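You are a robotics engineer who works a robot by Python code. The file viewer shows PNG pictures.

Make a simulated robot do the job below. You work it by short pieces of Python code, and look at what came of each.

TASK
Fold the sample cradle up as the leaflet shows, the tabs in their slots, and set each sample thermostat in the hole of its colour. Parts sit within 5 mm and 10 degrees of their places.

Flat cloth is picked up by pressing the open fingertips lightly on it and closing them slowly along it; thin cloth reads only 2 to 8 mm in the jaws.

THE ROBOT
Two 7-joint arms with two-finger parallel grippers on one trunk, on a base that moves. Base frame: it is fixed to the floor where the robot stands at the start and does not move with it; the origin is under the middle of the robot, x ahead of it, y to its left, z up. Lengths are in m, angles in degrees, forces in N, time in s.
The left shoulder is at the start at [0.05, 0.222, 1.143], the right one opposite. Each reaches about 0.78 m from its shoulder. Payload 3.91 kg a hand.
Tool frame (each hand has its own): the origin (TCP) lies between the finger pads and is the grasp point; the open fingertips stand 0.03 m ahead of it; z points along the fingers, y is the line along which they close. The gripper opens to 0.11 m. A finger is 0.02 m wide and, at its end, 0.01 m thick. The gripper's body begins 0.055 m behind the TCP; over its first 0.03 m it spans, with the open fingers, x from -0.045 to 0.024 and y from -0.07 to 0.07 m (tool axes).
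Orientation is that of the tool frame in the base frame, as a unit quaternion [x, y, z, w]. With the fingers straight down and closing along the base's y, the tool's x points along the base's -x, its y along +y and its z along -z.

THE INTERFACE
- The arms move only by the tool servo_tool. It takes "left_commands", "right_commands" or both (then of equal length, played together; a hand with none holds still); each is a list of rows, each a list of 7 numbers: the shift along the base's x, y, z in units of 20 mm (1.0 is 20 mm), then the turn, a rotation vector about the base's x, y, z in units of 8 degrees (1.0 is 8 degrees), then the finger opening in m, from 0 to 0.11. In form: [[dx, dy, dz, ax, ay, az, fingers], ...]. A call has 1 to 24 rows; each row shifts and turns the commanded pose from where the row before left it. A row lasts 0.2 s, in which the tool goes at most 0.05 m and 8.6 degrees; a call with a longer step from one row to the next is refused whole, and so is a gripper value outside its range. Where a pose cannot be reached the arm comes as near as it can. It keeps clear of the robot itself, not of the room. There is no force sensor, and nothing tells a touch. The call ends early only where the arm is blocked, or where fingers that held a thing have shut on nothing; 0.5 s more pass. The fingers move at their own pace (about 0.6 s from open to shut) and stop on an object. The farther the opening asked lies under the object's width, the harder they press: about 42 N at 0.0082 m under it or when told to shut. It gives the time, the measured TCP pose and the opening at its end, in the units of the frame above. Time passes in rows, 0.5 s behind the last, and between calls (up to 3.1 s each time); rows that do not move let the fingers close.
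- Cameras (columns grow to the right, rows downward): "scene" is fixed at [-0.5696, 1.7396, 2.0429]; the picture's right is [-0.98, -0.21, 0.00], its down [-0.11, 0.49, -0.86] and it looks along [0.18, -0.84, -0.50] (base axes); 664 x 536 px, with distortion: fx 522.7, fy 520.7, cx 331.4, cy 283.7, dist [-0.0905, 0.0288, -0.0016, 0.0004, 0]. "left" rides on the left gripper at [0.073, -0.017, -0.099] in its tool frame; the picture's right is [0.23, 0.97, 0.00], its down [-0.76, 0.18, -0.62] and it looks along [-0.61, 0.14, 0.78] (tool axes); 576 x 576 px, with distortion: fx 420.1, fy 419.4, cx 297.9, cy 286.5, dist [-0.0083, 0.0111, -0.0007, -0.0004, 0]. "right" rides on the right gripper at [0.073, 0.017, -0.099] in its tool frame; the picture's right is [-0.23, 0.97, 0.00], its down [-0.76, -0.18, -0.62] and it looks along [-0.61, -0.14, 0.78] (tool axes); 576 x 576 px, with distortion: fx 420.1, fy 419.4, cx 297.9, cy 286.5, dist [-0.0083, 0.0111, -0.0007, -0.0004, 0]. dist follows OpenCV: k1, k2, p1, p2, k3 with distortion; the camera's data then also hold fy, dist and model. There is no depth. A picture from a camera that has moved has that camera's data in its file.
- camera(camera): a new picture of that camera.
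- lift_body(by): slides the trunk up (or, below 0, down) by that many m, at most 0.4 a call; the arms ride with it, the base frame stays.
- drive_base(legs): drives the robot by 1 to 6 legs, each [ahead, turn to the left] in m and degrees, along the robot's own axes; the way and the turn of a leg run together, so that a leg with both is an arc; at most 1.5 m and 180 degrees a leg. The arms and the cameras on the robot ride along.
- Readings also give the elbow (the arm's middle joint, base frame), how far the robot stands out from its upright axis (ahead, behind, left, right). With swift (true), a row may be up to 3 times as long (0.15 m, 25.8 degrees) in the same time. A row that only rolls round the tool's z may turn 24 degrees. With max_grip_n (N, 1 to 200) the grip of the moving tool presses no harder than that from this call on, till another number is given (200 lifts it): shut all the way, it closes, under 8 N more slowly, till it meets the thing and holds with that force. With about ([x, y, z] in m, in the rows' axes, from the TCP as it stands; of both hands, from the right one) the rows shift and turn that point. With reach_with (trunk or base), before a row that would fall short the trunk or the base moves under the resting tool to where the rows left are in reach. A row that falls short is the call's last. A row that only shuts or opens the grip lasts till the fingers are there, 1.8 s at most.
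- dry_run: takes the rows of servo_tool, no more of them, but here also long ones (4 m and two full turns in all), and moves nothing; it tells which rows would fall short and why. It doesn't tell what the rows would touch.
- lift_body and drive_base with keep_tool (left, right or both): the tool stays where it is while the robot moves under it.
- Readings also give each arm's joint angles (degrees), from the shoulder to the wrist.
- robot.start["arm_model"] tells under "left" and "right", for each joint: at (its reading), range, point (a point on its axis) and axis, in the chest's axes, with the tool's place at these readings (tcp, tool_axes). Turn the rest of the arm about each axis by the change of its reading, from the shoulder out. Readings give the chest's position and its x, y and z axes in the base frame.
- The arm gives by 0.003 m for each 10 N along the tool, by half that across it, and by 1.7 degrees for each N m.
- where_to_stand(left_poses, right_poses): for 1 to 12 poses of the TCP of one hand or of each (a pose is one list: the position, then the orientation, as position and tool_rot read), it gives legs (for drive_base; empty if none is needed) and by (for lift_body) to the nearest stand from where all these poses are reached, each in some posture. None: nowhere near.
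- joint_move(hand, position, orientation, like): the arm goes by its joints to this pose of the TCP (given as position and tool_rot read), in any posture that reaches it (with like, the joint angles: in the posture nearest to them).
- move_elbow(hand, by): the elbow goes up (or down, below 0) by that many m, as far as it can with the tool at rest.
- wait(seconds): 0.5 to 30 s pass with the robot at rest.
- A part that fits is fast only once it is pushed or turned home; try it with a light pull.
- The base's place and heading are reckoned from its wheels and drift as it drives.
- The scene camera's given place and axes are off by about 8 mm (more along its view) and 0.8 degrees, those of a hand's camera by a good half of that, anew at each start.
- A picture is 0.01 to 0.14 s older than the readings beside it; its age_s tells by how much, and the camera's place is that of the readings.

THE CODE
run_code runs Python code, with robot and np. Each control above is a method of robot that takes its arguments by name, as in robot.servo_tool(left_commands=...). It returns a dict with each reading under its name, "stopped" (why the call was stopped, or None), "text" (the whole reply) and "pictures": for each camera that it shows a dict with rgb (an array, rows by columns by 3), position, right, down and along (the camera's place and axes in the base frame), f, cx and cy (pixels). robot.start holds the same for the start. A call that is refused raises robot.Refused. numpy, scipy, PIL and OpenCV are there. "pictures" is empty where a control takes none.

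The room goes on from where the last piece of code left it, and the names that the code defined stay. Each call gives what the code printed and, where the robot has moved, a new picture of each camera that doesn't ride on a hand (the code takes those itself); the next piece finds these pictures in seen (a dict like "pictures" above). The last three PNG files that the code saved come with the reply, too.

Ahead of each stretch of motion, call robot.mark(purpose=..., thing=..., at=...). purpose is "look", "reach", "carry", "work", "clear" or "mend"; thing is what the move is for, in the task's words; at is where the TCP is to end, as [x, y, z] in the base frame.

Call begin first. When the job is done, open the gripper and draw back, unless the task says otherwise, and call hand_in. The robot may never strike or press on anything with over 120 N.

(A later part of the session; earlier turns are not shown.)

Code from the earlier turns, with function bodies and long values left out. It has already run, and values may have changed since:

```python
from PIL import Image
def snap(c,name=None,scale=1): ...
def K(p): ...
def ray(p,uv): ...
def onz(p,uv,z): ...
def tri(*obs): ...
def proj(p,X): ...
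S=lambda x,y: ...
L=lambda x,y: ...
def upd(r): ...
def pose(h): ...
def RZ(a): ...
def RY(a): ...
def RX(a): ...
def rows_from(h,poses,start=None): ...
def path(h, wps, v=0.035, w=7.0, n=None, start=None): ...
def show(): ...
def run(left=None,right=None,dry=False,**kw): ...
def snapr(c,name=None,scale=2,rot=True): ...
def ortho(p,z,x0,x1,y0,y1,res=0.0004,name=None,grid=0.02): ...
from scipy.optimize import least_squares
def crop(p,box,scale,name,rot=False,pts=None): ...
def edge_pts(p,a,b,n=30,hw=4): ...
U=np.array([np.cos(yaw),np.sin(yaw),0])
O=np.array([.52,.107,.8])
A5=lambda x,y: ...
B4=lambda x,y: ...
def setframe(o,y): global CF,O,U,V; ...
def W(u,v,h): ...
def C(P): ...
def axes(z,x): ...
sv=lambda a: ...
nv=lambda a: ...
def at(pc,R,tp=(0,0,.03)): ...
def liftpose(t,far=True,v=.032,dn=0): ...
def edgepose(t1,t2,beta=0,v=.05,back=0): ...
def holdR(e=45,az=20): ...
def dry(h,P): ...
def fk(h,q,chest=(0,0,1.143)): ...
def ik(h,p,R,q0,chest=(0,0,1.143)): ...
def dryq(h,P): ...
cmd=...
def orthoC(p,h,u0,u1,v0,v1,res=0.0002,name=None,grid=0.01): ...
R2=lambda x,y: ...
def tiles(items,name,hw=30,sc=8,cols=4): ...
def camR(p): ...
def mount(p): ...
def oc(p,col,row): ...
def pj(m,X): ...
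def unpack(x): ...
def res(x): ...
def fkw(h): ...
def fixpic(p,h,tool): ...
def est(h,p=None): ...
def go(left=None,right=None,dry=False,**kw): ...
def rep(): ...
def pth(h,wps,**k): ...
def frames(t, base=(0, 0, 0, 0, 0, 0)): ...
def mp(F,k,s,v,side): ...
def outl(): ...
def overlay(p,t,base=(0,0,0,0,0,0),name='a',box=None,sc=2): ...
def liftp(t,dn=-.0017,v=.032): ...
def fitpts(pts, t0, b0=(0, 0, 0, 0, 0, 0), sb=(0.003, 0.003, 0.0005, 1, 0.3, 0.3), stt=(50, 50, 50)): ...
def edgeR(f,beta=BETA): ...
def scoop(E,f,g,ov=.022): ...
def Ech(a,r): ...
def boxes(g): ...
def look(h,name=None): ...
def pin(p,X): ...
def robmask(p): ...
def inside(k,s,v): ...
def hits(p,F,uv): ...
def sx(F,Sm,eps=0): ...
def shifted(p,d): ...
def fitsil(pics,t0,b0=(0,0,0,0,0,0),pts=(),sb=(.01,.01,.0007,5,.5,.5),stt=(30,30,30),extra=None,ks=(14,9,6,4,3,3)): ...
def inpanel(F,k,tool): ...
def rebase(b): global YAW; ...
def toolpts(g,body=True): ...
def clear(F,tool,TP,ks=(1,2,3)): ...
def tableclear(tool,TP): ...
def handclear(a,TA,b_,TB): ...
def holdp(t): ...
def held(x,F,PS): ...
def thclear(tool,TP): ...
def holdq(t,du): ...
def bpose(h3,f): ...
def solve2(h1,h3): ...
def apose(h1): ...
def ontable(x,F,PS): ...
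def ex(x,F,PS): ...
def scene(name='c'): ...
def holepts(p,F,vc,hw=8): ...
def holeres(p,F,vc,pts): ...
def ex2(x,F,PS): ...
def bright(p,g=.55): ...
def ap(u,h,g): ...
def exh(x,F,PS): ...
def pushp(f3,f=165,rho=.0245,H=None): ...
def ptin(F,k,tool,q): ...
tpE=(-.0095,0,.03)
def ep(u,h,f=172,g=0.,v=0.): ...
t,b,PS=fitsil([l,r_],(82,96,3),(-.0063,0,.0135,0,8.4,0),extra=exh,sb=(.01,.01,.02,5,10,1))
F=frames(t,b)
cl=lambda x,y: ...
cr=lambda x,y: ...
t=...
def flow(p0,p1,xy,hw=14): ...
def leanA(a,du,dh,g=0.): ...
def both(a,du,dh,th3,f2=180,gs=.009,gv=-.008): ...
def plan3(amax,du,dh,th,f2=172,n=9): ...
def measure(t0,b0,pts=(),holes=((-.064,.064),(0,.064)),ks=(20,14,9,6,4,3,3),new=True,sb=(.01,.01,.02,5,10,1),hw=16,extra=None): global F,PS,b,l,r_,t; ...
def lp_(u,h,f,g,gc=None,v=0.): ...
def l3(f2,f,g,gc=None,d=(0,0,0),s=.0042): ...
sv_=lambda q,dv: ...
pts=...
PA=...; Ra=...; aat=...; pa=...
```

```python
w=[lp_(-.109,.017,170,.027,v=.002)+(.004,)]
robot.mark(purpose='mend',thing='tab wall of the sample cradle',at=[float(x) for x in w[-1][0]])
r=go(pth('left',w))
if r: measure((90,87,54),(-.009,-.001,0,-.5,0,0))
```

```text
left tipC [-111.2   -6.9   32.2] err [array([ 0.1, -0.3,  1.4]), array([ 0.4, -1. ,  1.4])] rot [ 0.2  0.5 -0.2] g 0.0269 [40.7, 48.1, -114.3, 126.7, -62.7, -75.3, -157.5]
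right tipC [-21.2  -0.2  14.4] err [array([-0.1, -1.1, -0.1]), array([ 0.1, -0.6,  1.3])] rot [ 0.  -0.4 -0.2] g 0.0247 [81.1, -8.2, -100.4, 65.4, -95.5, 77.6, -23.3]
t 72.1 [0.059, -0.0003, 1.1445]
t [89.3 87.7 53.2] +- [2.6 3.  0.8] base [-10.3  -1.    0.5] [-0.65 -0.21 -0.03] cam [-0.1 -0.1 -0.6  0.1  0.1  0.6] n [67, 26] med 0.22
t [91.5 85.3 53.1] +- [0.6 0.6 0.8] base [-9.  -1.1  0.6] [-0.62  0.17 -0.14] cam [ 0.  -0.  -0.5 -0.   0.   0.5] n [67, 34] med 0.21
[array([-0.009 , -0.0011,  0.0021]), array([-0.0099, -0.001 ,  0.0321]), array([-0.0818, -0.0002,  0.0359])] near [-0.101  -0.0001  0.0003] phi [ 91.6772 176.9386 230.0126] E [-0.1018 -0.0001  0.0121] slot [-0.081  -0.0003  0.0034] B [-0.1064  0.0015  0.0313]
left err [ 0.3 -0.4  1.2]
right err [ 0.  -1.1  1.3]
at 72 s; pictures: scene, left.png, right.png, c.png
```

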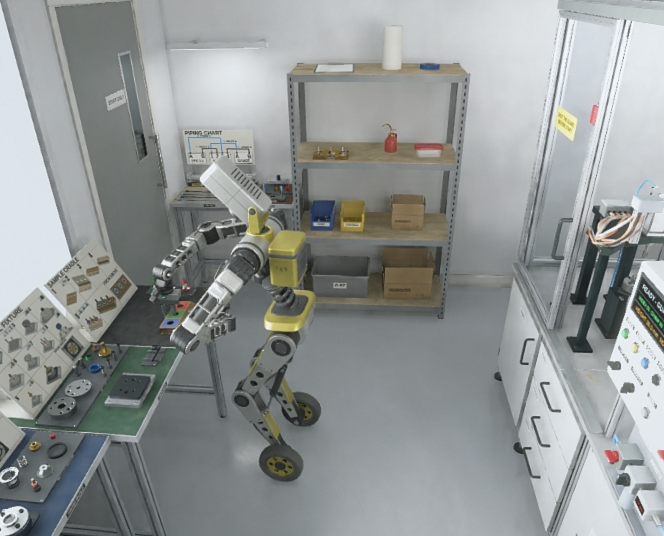

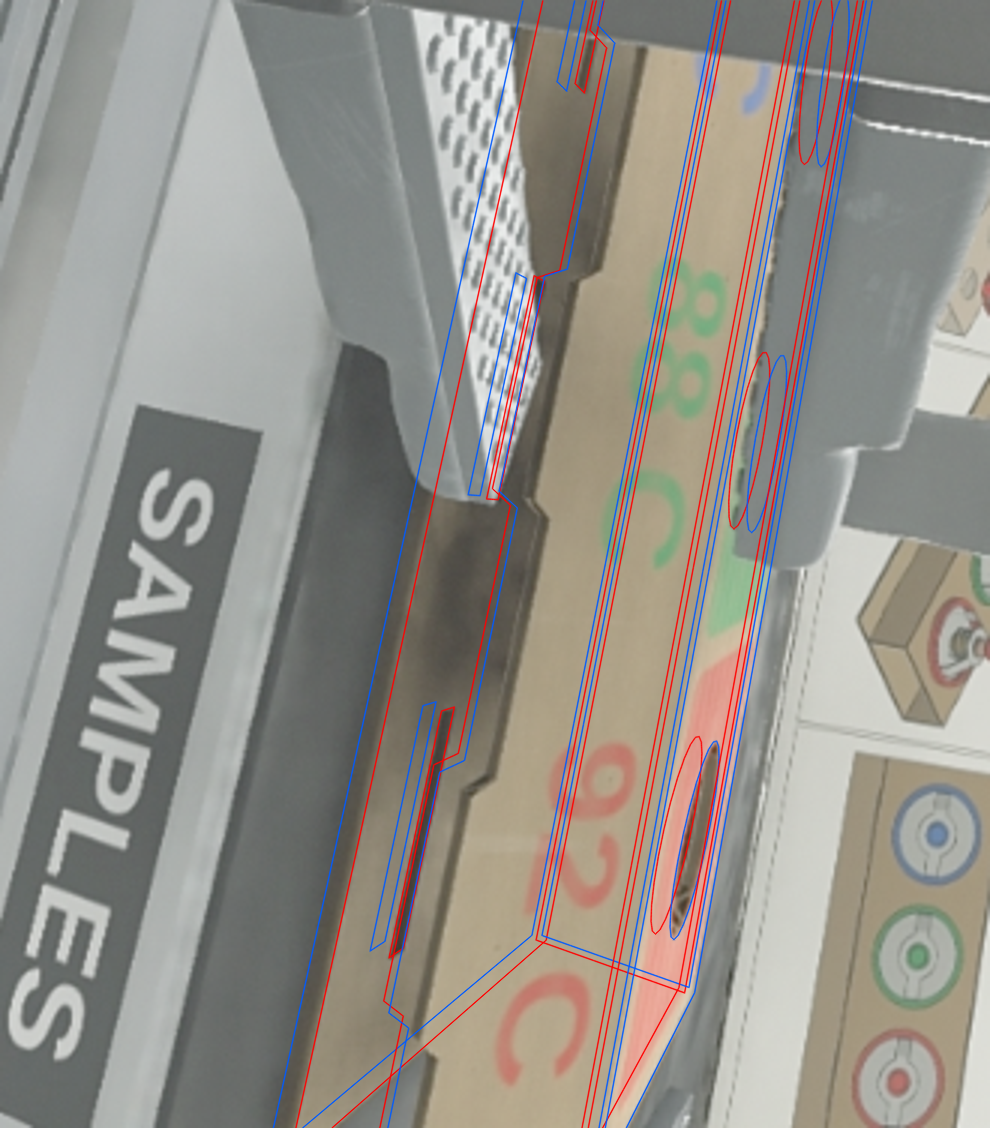

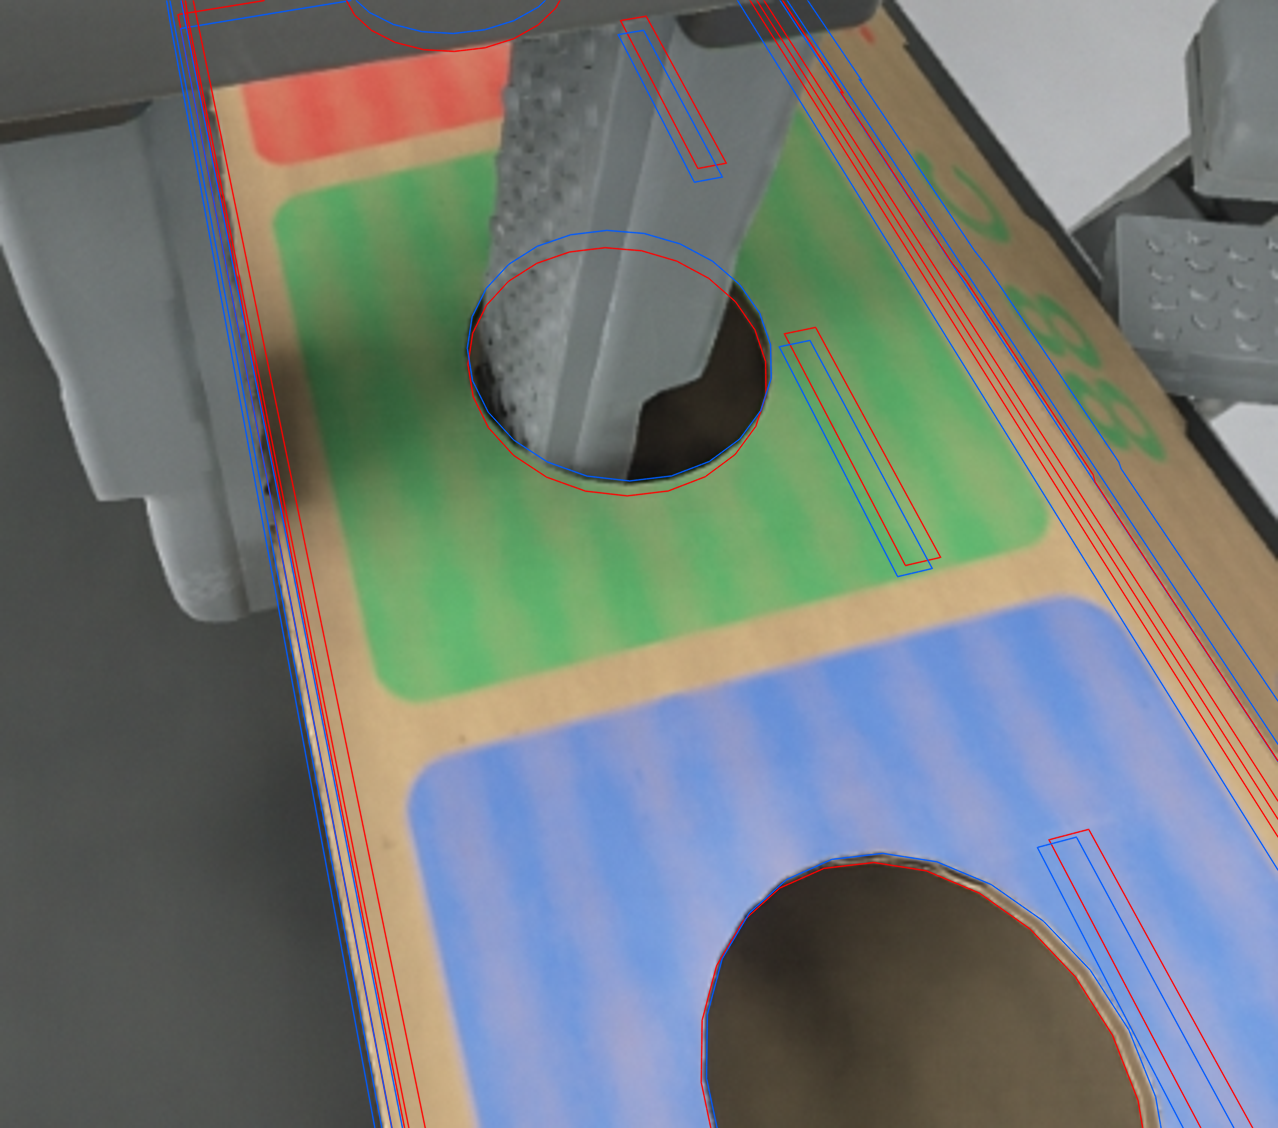

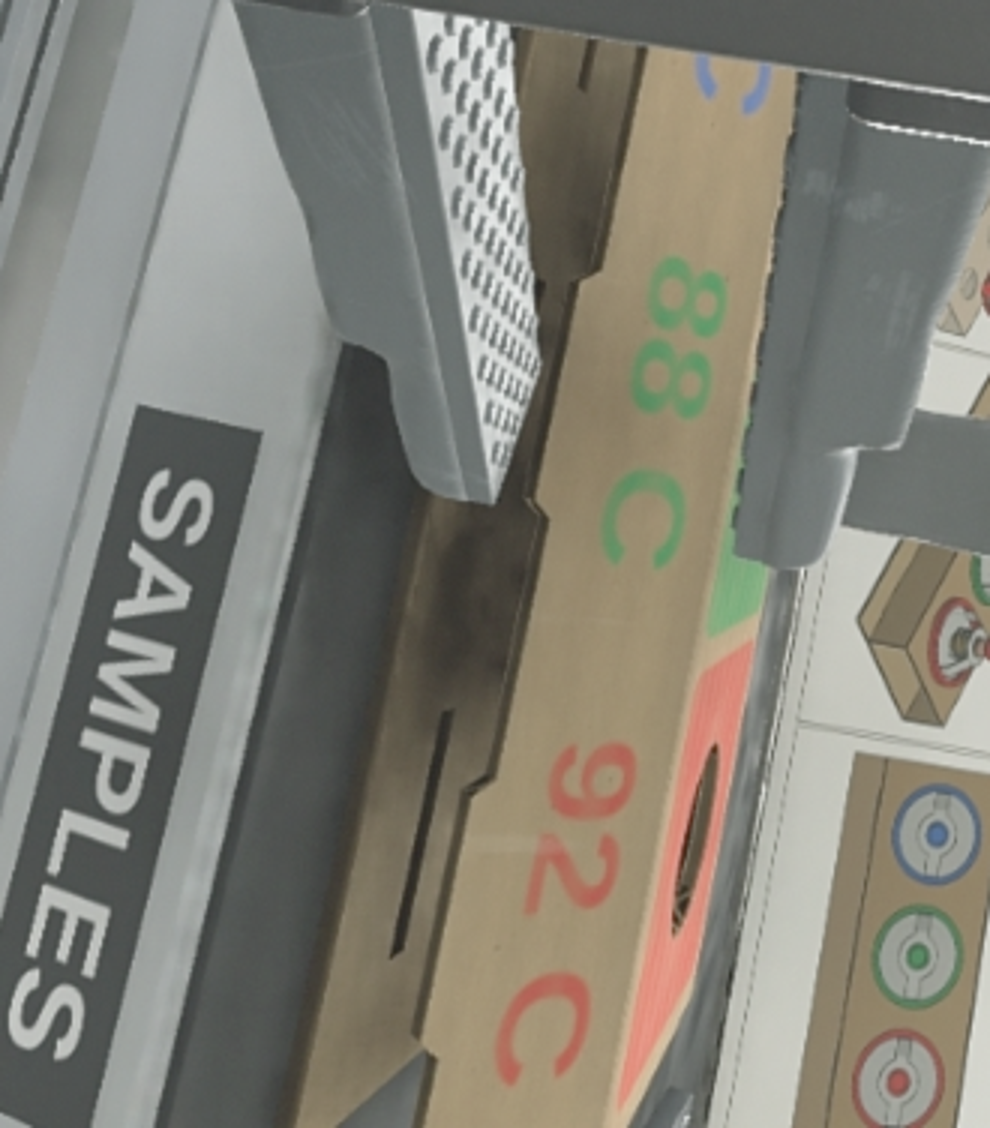

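```python
measure((90,86,66),(-.009,-.001,0,-.5,0,0),pts=[(0,cl(497,777),3,.0282,-.048,-1),(0,cl(471,795),3,.0311,-.0497,-1),(0,cl(423,834),0,-.072,-.064,1)],new=False)
```

```text
t [88.  89.1 38.3] +- [1.8 2.1 0.6] base [-11.   -1.    0.4] [-0.65 -0.51  0.1 ] cam [-0.3  0.  -0.8  0.3 -0.   0.8] n [72, 32] med 0.16
t [87.8 89.3 38. ] +- [1.8 2.  0.5] base [-11.   -1.    0.3] [-0.52 -0.46 -0.07] cam [-0.3 -0.1 -0.6  0.3  0.1  0.6] n [73, 32] med 0.14
[array([-0.011 , -0.001 ,  0.0018]), array([-0.0096, -0.0009,  0.0318]), array([-0.0814, -0.0003,  0.036 ])] near [-0.103  -0.0001  0.001 ] phi [ 87.3266 176.6532 214.6872] E [-0.107  -0.0001  0.0183] slot [-0.0829 -0.0003  0.0039] B [-0.1067  0.0015  0.0312]
left err [ 0.  -0.4  1.1]
right err [ 0.3 -1.   1.4]
at 72 s; pictures: left.png, right.png, c.png
```

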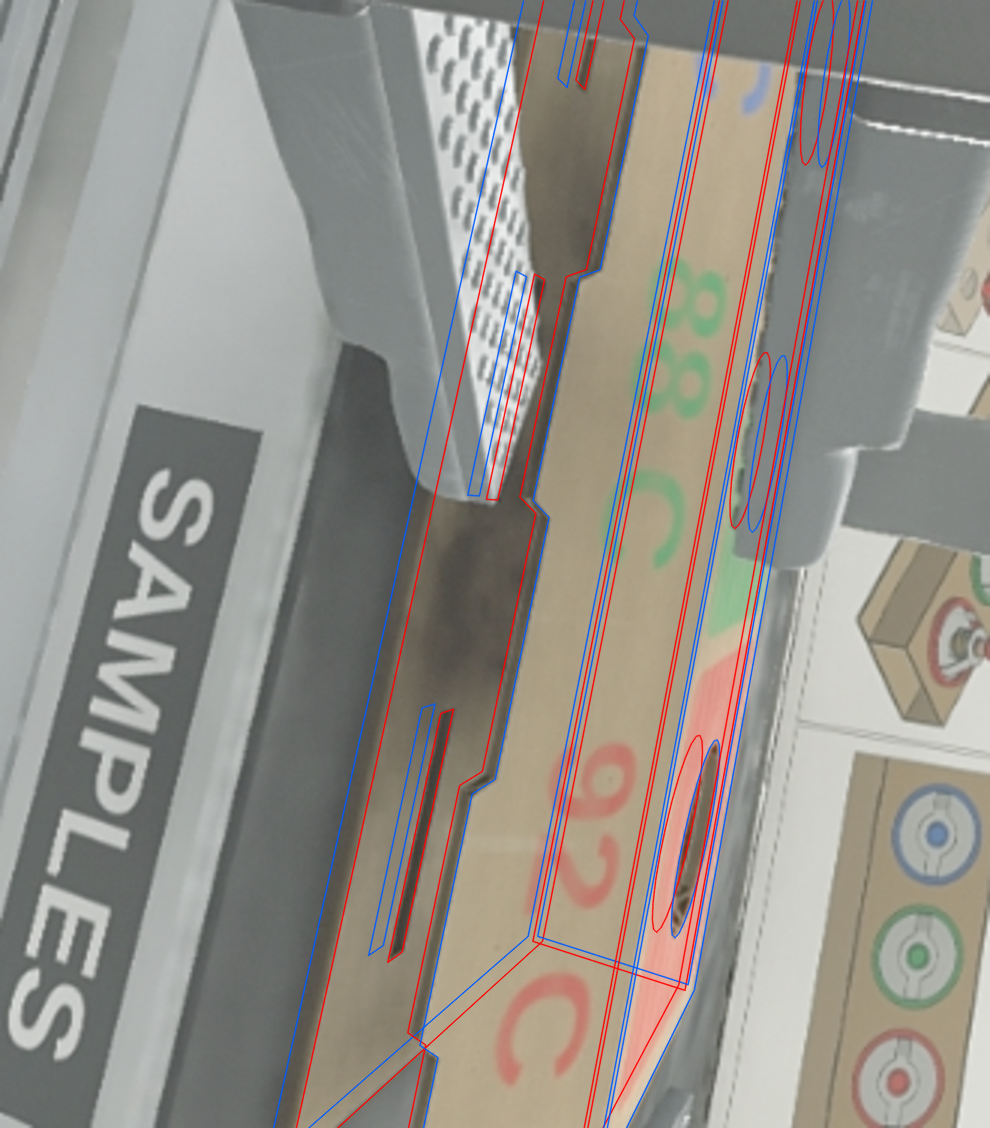

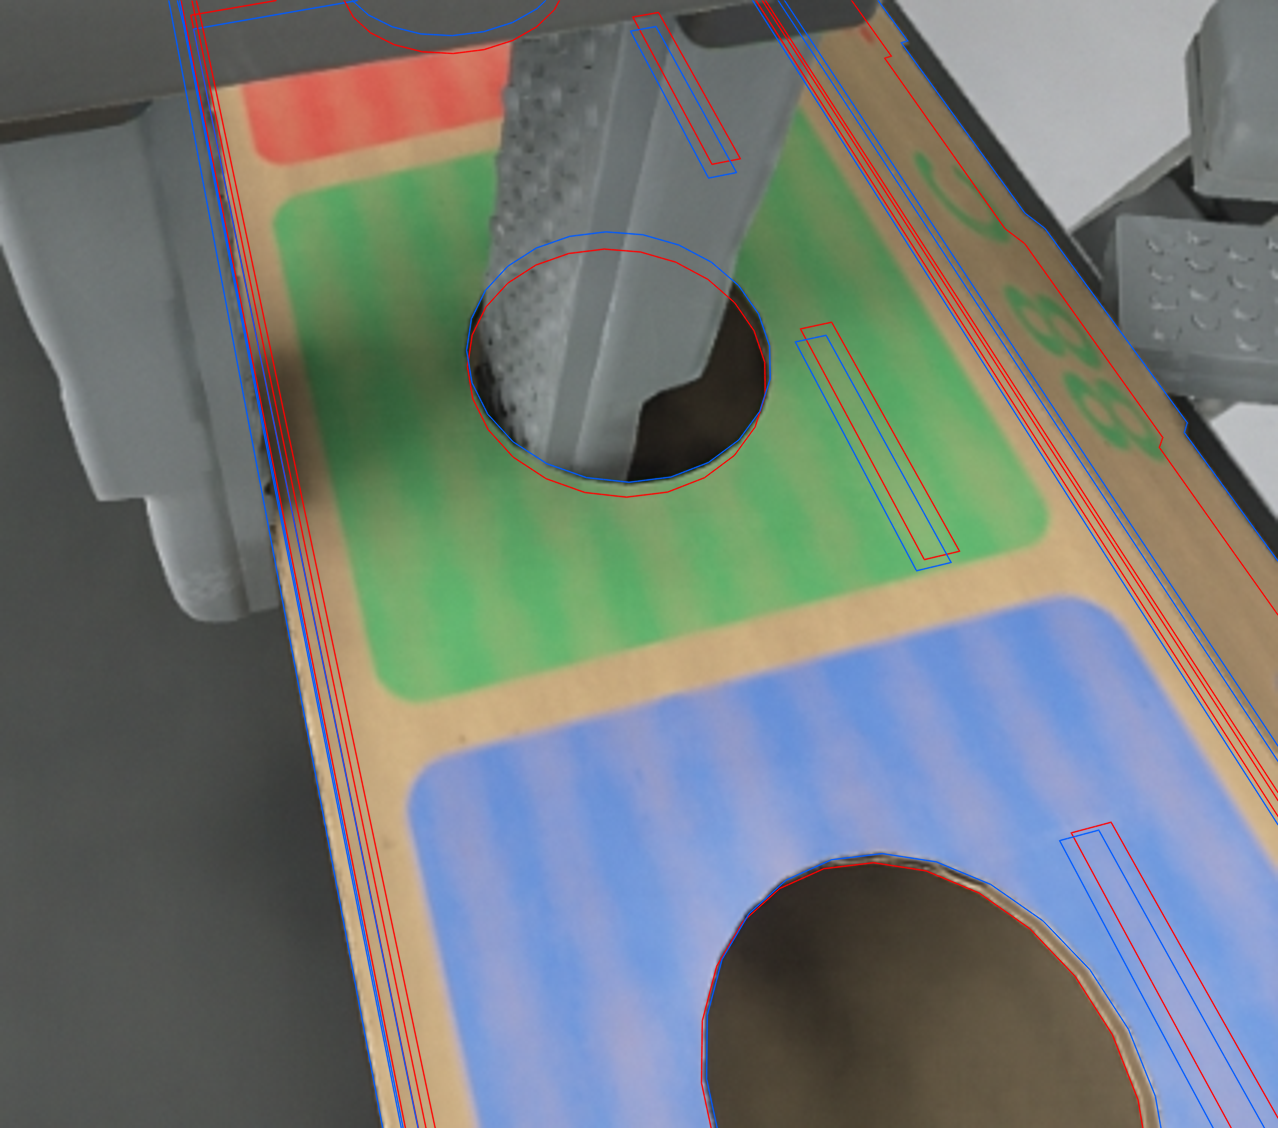

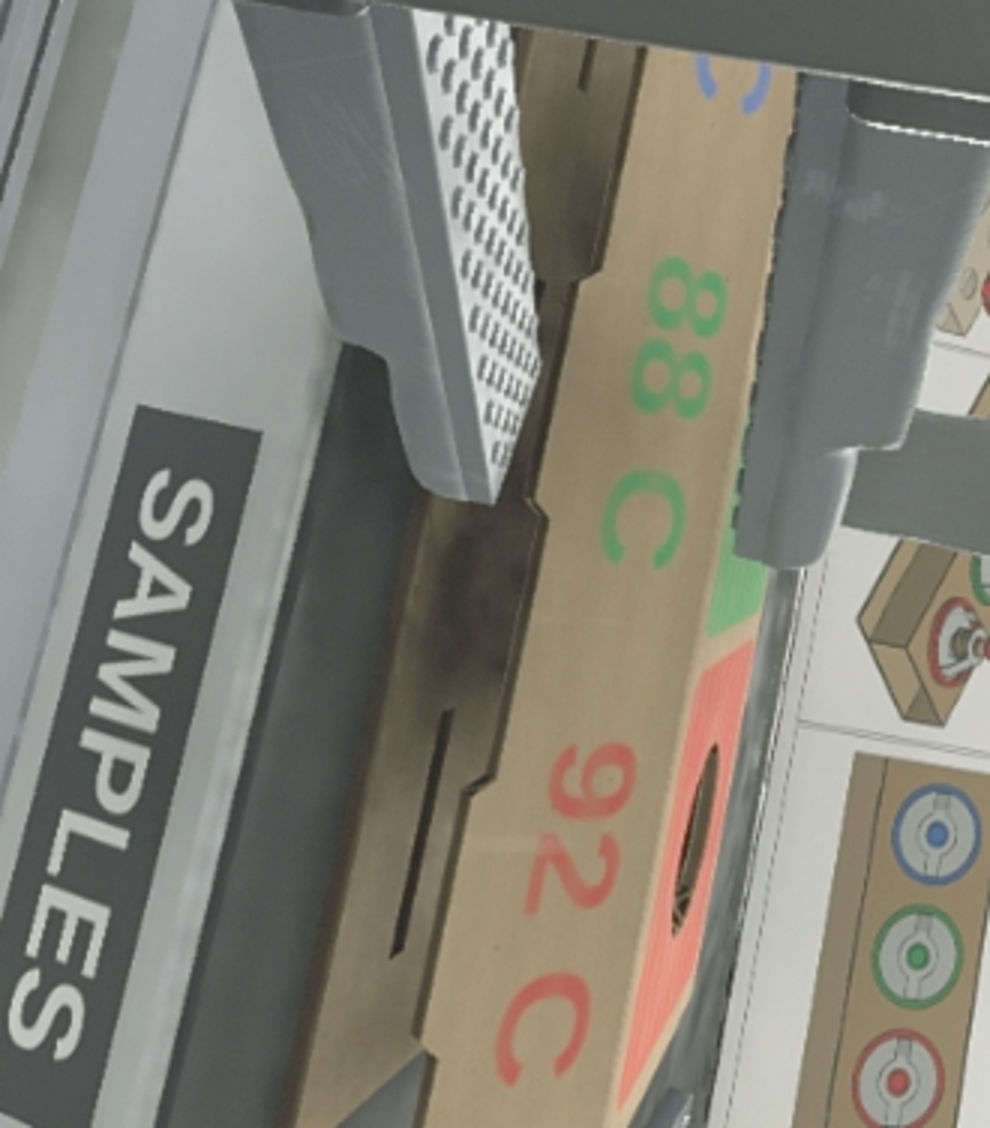

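```python
h3=np.array([-.0815,.036])
def padat(ph):
    s=.026-.0035*(ph-35)/55;a=np.radians(ph)
    return h3+s*np.array([-np.cos(a),-np.sin(a)])+.005*np.array([-np.sin(a),np.cos(a)])+[.0046,.0058-.0012]
L=[lp_(-.1115,.022,170,.027,v=.002),lp_(-.110,.029,170,.027,v=.002),lp_(-.106,.0315,170,.027,v=.002)]
Rr=[aat(-.010,.0308,.8)]*3
print(np.linalg.norm(Rr[0][0]-cmd['right'][0]),np.degrees((Rr[0][1]*cmd['right'][1].inv()).magnitude()))
for ph in np.linspace(35,87,10):
    ov=.007*(ph-35)/52;p=padat(ph);print(round(ph),p.round(4))
    L.append(lp_(p[0]+ov*.55,p[1],170,.027,v=.002));Rr.append(aat(-.010-ov*.45,.0308,.8))
TP=toolpts(.027);print([tableclear(x[:2],TP) for x in L],handclear(L[-1][:2],TP,Rr[-1][:2],toolpts(.025)))
robot.mark(purpose='work',thing='tab wall of the sample cradle',at=[float(x) for x in L[-1][0]])
r=go(L,Rr)
if r: measure((90,87,86),(-.009,-.001,0,-.5,0,0))
```

```text
0.0 0.0
35 [-0.1011  0.0298]
41 [-0.0996  0.0276]
47 [-0.0979  0.0257]
52 [-0.0961  0.0239]
58 [-0.0941  0.0224]
64 [-0.092   0.0211]
70 [-0.0899  0.02  ]
75 [-0.0876  0.0192]
81 [-0.0854  0.0186]
87 [-0.0831  0.0182]
[12.1, 18.2, 20.0, 18.3, 16.1, 14.2, 12.4, 10.9, 9.6, 8.5, 7.7, 7.1, 6.7] 20.0
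left tipC [-84.3  -7.2  32.4] err [array([-2.6, -1.2,  1. ]), array([-2.3, -0.2, -0.1])] rot [-0.1  0.7 -0.7] g 0.0261 [44.6, 48.9, -113.2, 125.4, -59.2, -71.5, -155.5]
right tipC [-20.7  -0.4  13.9] err [array([ 2.6, -2. ,  0.4]), array([ 3.7,  0.1, -0.3])] rot [-0.1 -1.3 -0.3] g 0.0247 [81.5, -7.7, -100.6, 66.8, -96.2, 77.3, -22.1]
t 75.1 [0.0596, 0.0016, 1.1413]
t [93.2 83.8 97.1] +- [ 0.5  0.5 14.9] base [-8.  -1.  -0.4] [-0.73  0.36  0.2 ] cam [-0.2 -0.1 -0.3  0.2  0.1  0.3] n [58, 58] med 0.23
t [ 92.1  85.4 101.7] +- [ 0.5  0.6 13.5] base [-8.9 -1.  -0.4] [-0.79 -0.09  0.2 ] cam [-0.1 -0.2 -0.3  0.1  0.2  0.3] n [59, 28] med 0.25
[array([-0.0089, -0.001 ,  0.0011]), array([-0.0099, -0.0011,  0.031 ]), array([-0.0819, -0.0001,  0.0344])] near [-0.1009  0.0003 -0.0003] phi [ 91.9685 177.3281 279.0323] E [-0.077  -0.0001  0.0037] slot [-0.0809 -0.      0.0027] B [-0.0792  0.0003  0.0315]
left err [-2.2 -1.3  0.4]
right err [ 3.  -1.   0.9]
at 75 s; pictures: scene, left.png, right.png, c.png
```

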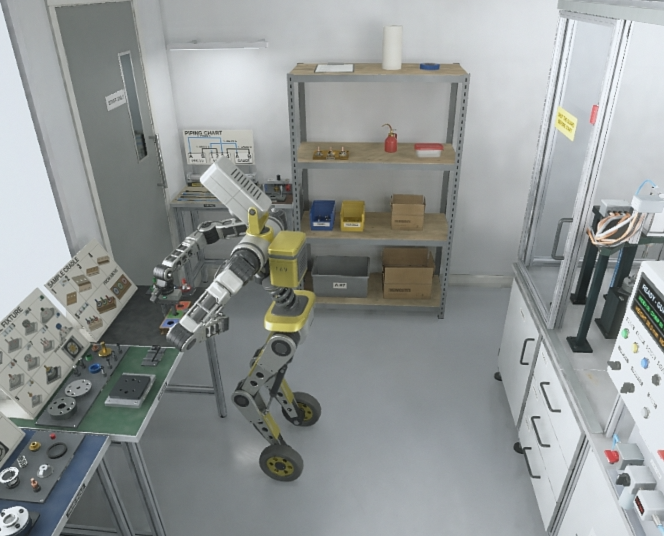

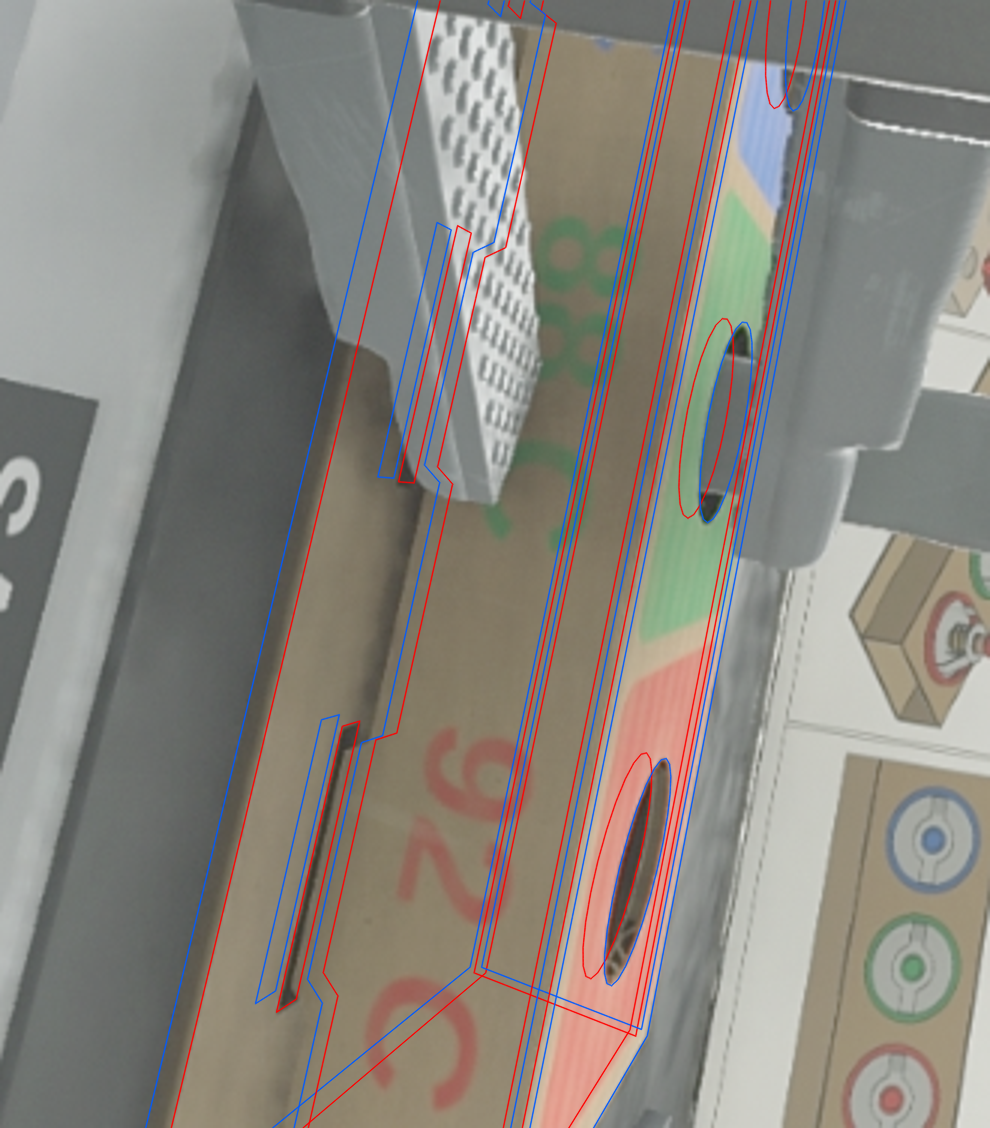

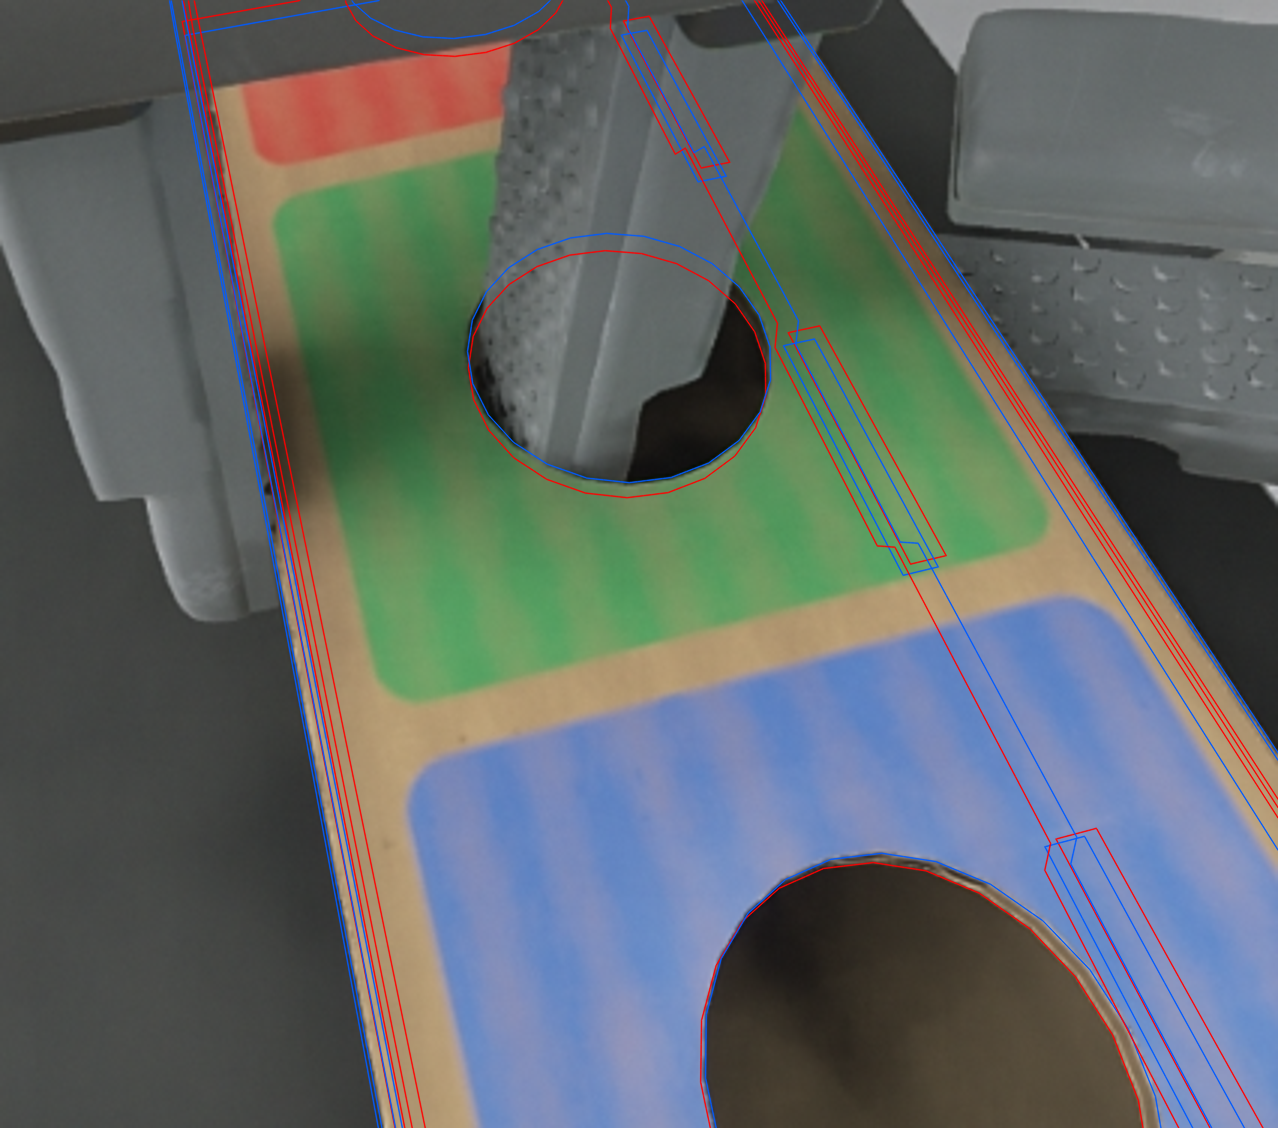

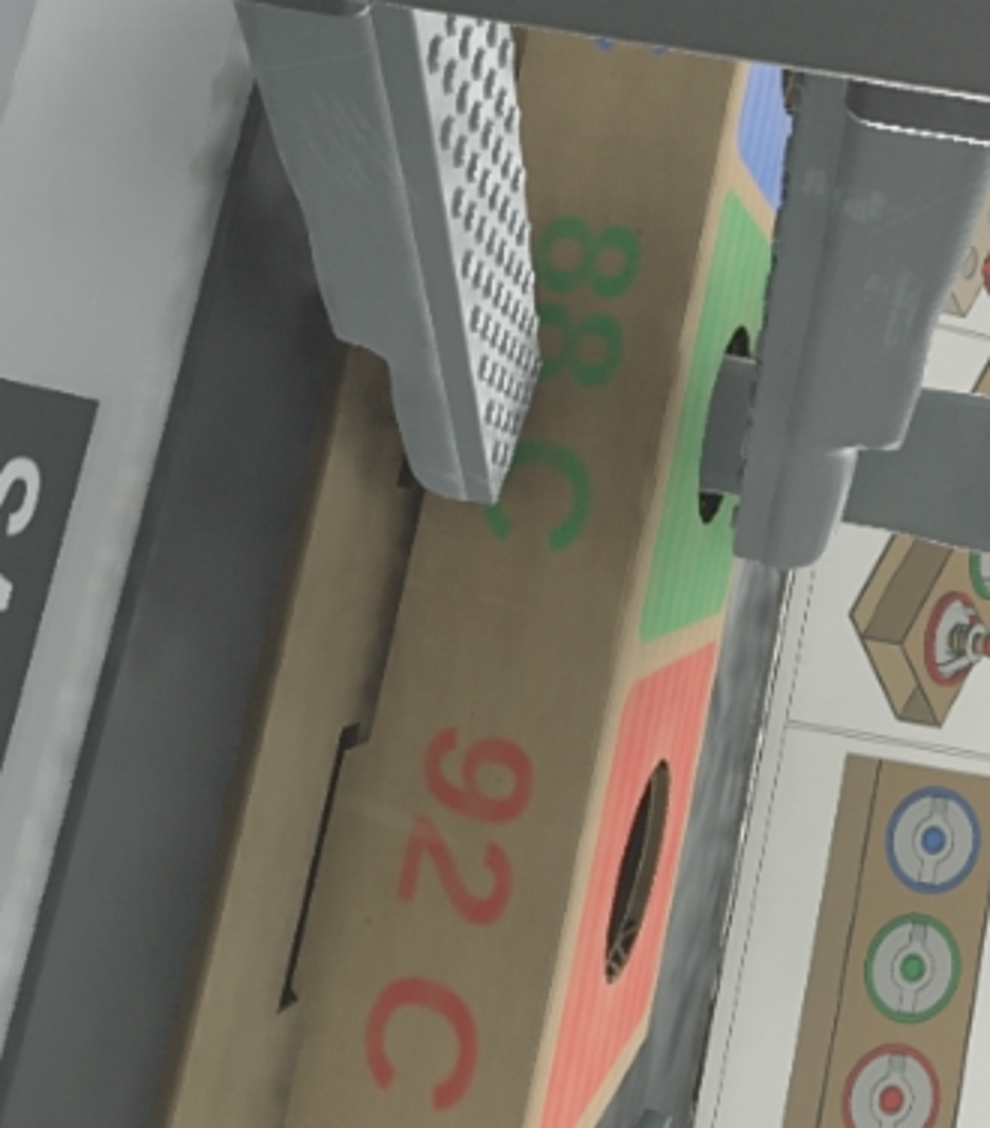

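```python
def stack(h='left',n=6):
    return np.mean([robot.camera(camera=h)['pictures'][h]['rgb'].astype(float) for _ in range(n)],0)
def zoom(a,box,sc,name,lo=20,hi=130):
    x0,y0,x1,y1=box;im=np.clip((a[::-1,::-1][y0:y1,x0:x1]-lo)/(hi-lo),0,1)
    Image.fromarray((im*255).astype(np.uint8)).resize(((x1-x0)*sc,(y1-y0)*sc),Image.BICUBIC).save(name+'.png')
aa=stack()
zoom(aa,(145,425,225,560),9,'a')
zoom(aa,(170,425,210,465),24,'b')
zoom(aa,(150,515,190,555),24,'c')
```

```text
at 75 s; pictures: a.png, b.png, c.png
```

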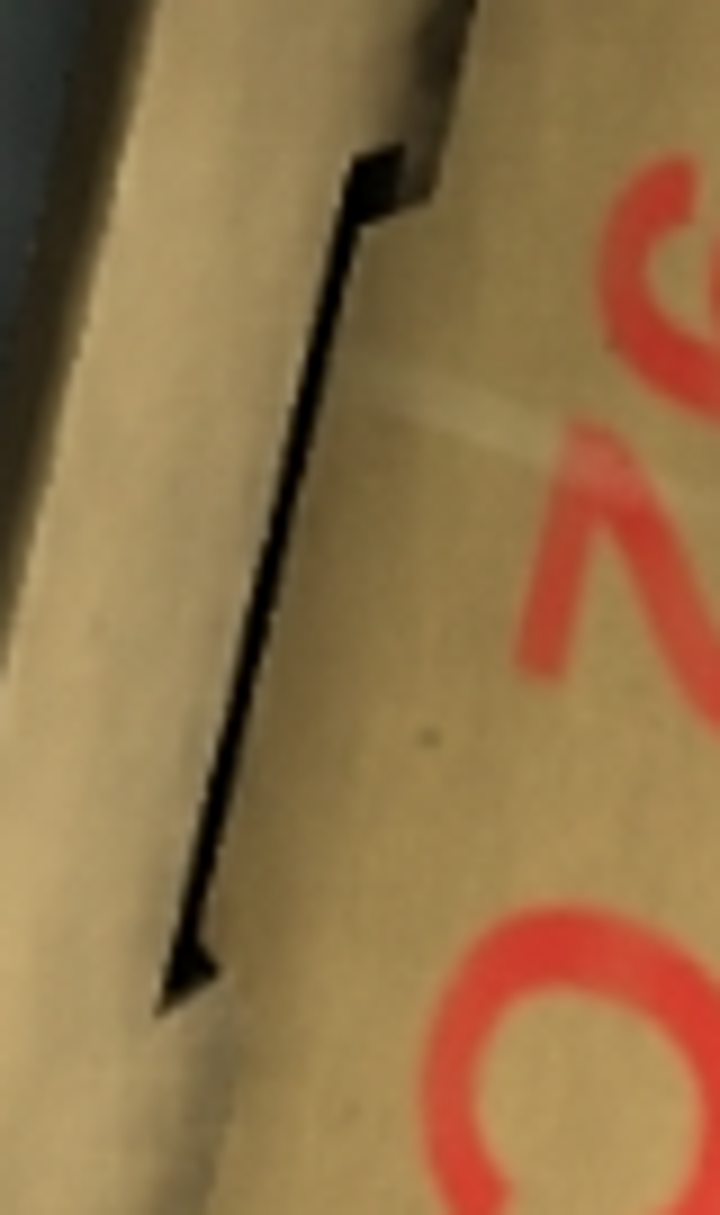

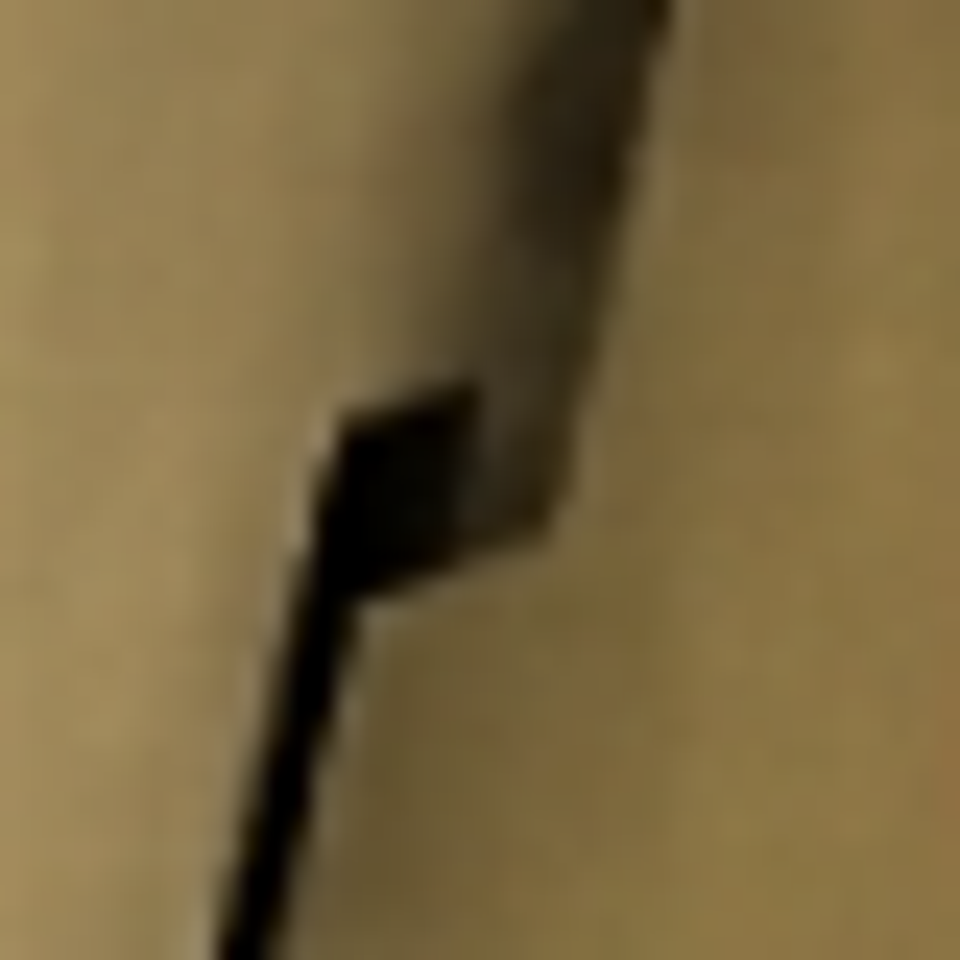

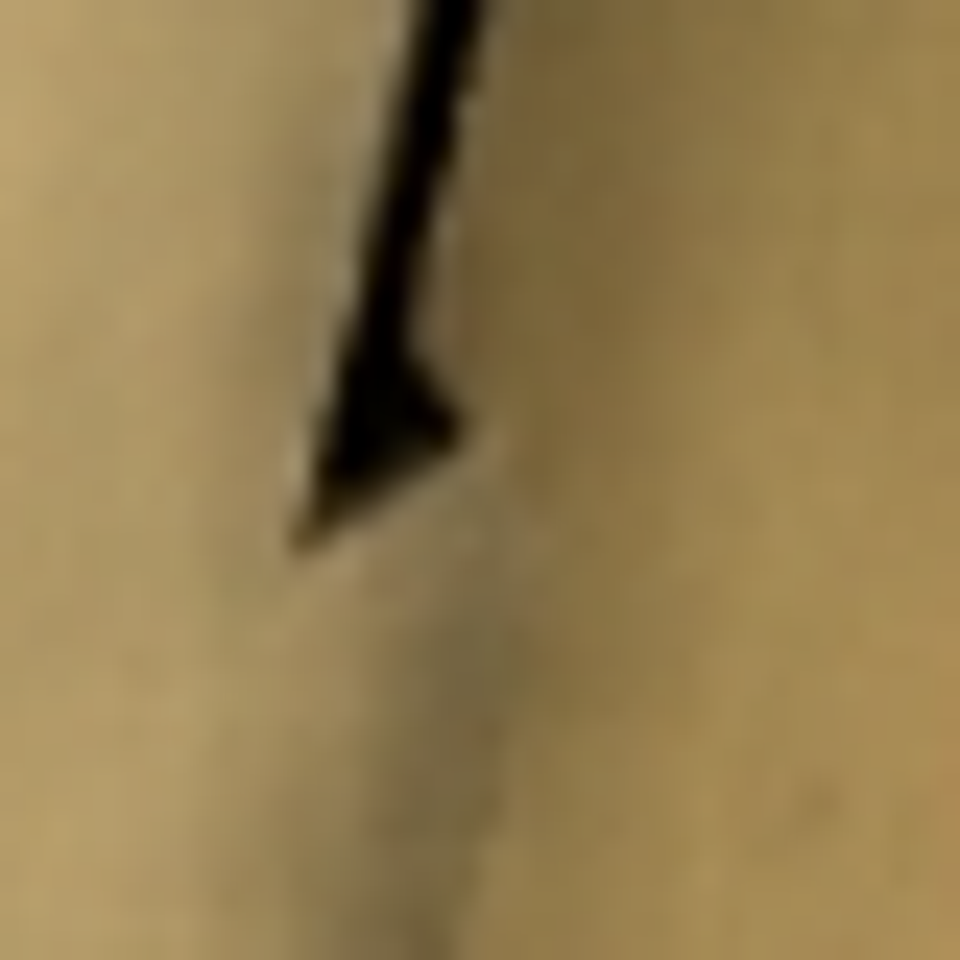

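```python
def zp(x,y,x0,y0,sc): return np.array([575-(x0+(x+.5)/sc-.5),575-(y0+(y+.5)/sc-.5)])
zb=lambda x,y:zp(x,y,170,425,24);zc=lambda x,y:zp(x,y,150,515,24)
o_,s_,n_,v_=F[0]
def bp(du,v,dh): return O+CF.apply(o_+(-.072+du)*s_+v*v_+(.0015+dh)*n_)
obs=[zb(337,412),zb(487,378),zc(288,565),zb(360,603),zc(412,345),zb(553,540)]
def ff(x):
    u0,v0,h0,du,dh,sl,tl,sw=x
    P=[bp(u0-sw,-.064+v0+sl,h0),bp(u0+sw,-.064+v0+sl,h0),bp(u0-sw,-.064+v0-sl,h0),bp(u0+du-.0015,-.064+v0+tl,h0+dh),bp(u0+du-.0015,-.064+v0-tl,h0+dh),bp(u0+du-.0015,-.064+v0+tl+.0017,h0+dh+.0029)]
    return np.r_[((proj(PS[0],np.array(P))-np.array(obs))/.3).ravel(),u0/.002,v0/.002,h0/.001,(sl-.0168)/.0005,(tl-.0143)/.0005,(sw-.0022)/.0003]
s=least_squares(ff,[0,0,0,0,0,.0168,.0143,.0022],x_scale=.001);print((s.x*1e3).round(2),(np.sqrt(np.diag(np.linalg.inv(s.jac.T@s.jac)))*1e3).round(2),s.fun.round(1))
print(C(PS[0]['position']))
```

```text
[ 0.02 -0.2   0.08  0.48  0.48 16.94 14.06  2.3 ] [1.24 0.49 0.62 0.24 0.14 0.15 0.13 0.13] [-0.3 -0.7  0.3  0.7 -0.   0.  -0.6  0.1  0.5  0.1  0.1 -0.2  0.  -0.1
  0.1  0.3 -0.5  0.3]
[-0.2292 -0.0044  0.0766]
at 75 s; pictures: none, as the robot has not moved
```

```python
p=padat(87);uB,hB=p[0]+.007*.55,p[1];uA=-.010-.007*.45;print(uB,hB,uA)
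ks=np.linspace(.2,1,5)
L=[lp_(uB+.0006*k*k,hB-.0043*k,170,.027,v=.002) for k in ks];Rr=[aat(uA,.0308-.001*k,.8+3.8*k) for k in ks]
print([tableclear(x[:2],TP) for x in L],handclear(L[-1][:2],TP,Rr[-1][:2],toolpts(.025)))
robot.mark(purpose='work',thing='tabs into their slots',at=[float(x) for x in Rr[-1][0]])
r=go(L,Rr)
if r:
    measure((94,86,94),(-.008,-.001,0,-.7,0,0))
    aa=stack();zoom(aa,(140,330,260,570),5,'a')
```

```text
-0.07923069809906731 0.018201867792601842 -0.01315
[5.8, 5.0, 4.1, 3.3, 2.4] 17.9
left tipC [-84.   -7.7  29.1] err [array([-2.9, -1.1,  1.3]), array([-2.8, -1.4,  1.3])] rot [-0.   0.6 -0.6] g 0.0262 [44.2, 48.5, -113.2, 124.5, -59.7, -71.6, -155.0]
right tipC [-21.   -0.9  13.6] err [array([ 1.8, -1.7,  1.5]), array([ 3. , -1.1,  1.5])] rot [-0.1 -0.1 -0.4] g 0.0249 [81.9, -6.9, -101.5, 69.8, -98.6, 75.9, -19.2]
t 76.4 [0.0593, 0.0005, 1.1419]
t [ 94.1  83.9 103.5] +- [ 0.5  0.6 14.2] base [-9.  -1.4 -0.7] [-0.87 -0.04  0.03] cam [-0.  -0.2 -0.3  0.   0.2  0.3] n [57, 40] med 0.21
t [ 95.3  82.3 105.1] +- [ 0.5  0.6 13.7] base [-8.  -1.3 -0.5] [-0.9   0.43  0.19] cam [-0.1 -0.1 -0.3  0.1  0.1  0.3] n [57, 25] med 0.18
[array([-0.008 , -0.0013,  0.001 ]), array([-0.011 , -0.0014,  0.0309]), array([-0.0829, -0.0002,  0.0333])] near [-0.0999  0.0002 -0.0012] phi [ 95.7663 178.0341 283.1517] E [-0.0759 -0.0002  0.0031] slot [-0.08   -0.0002  0.002 ] B [-0.0796  0.0003  0.0283]
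left err [-3.2 -1.4  1.4]
right err [ 2.2 -1.3  2. ]
at 76 s; pictures: scene, right.png, c.png, a.png
```

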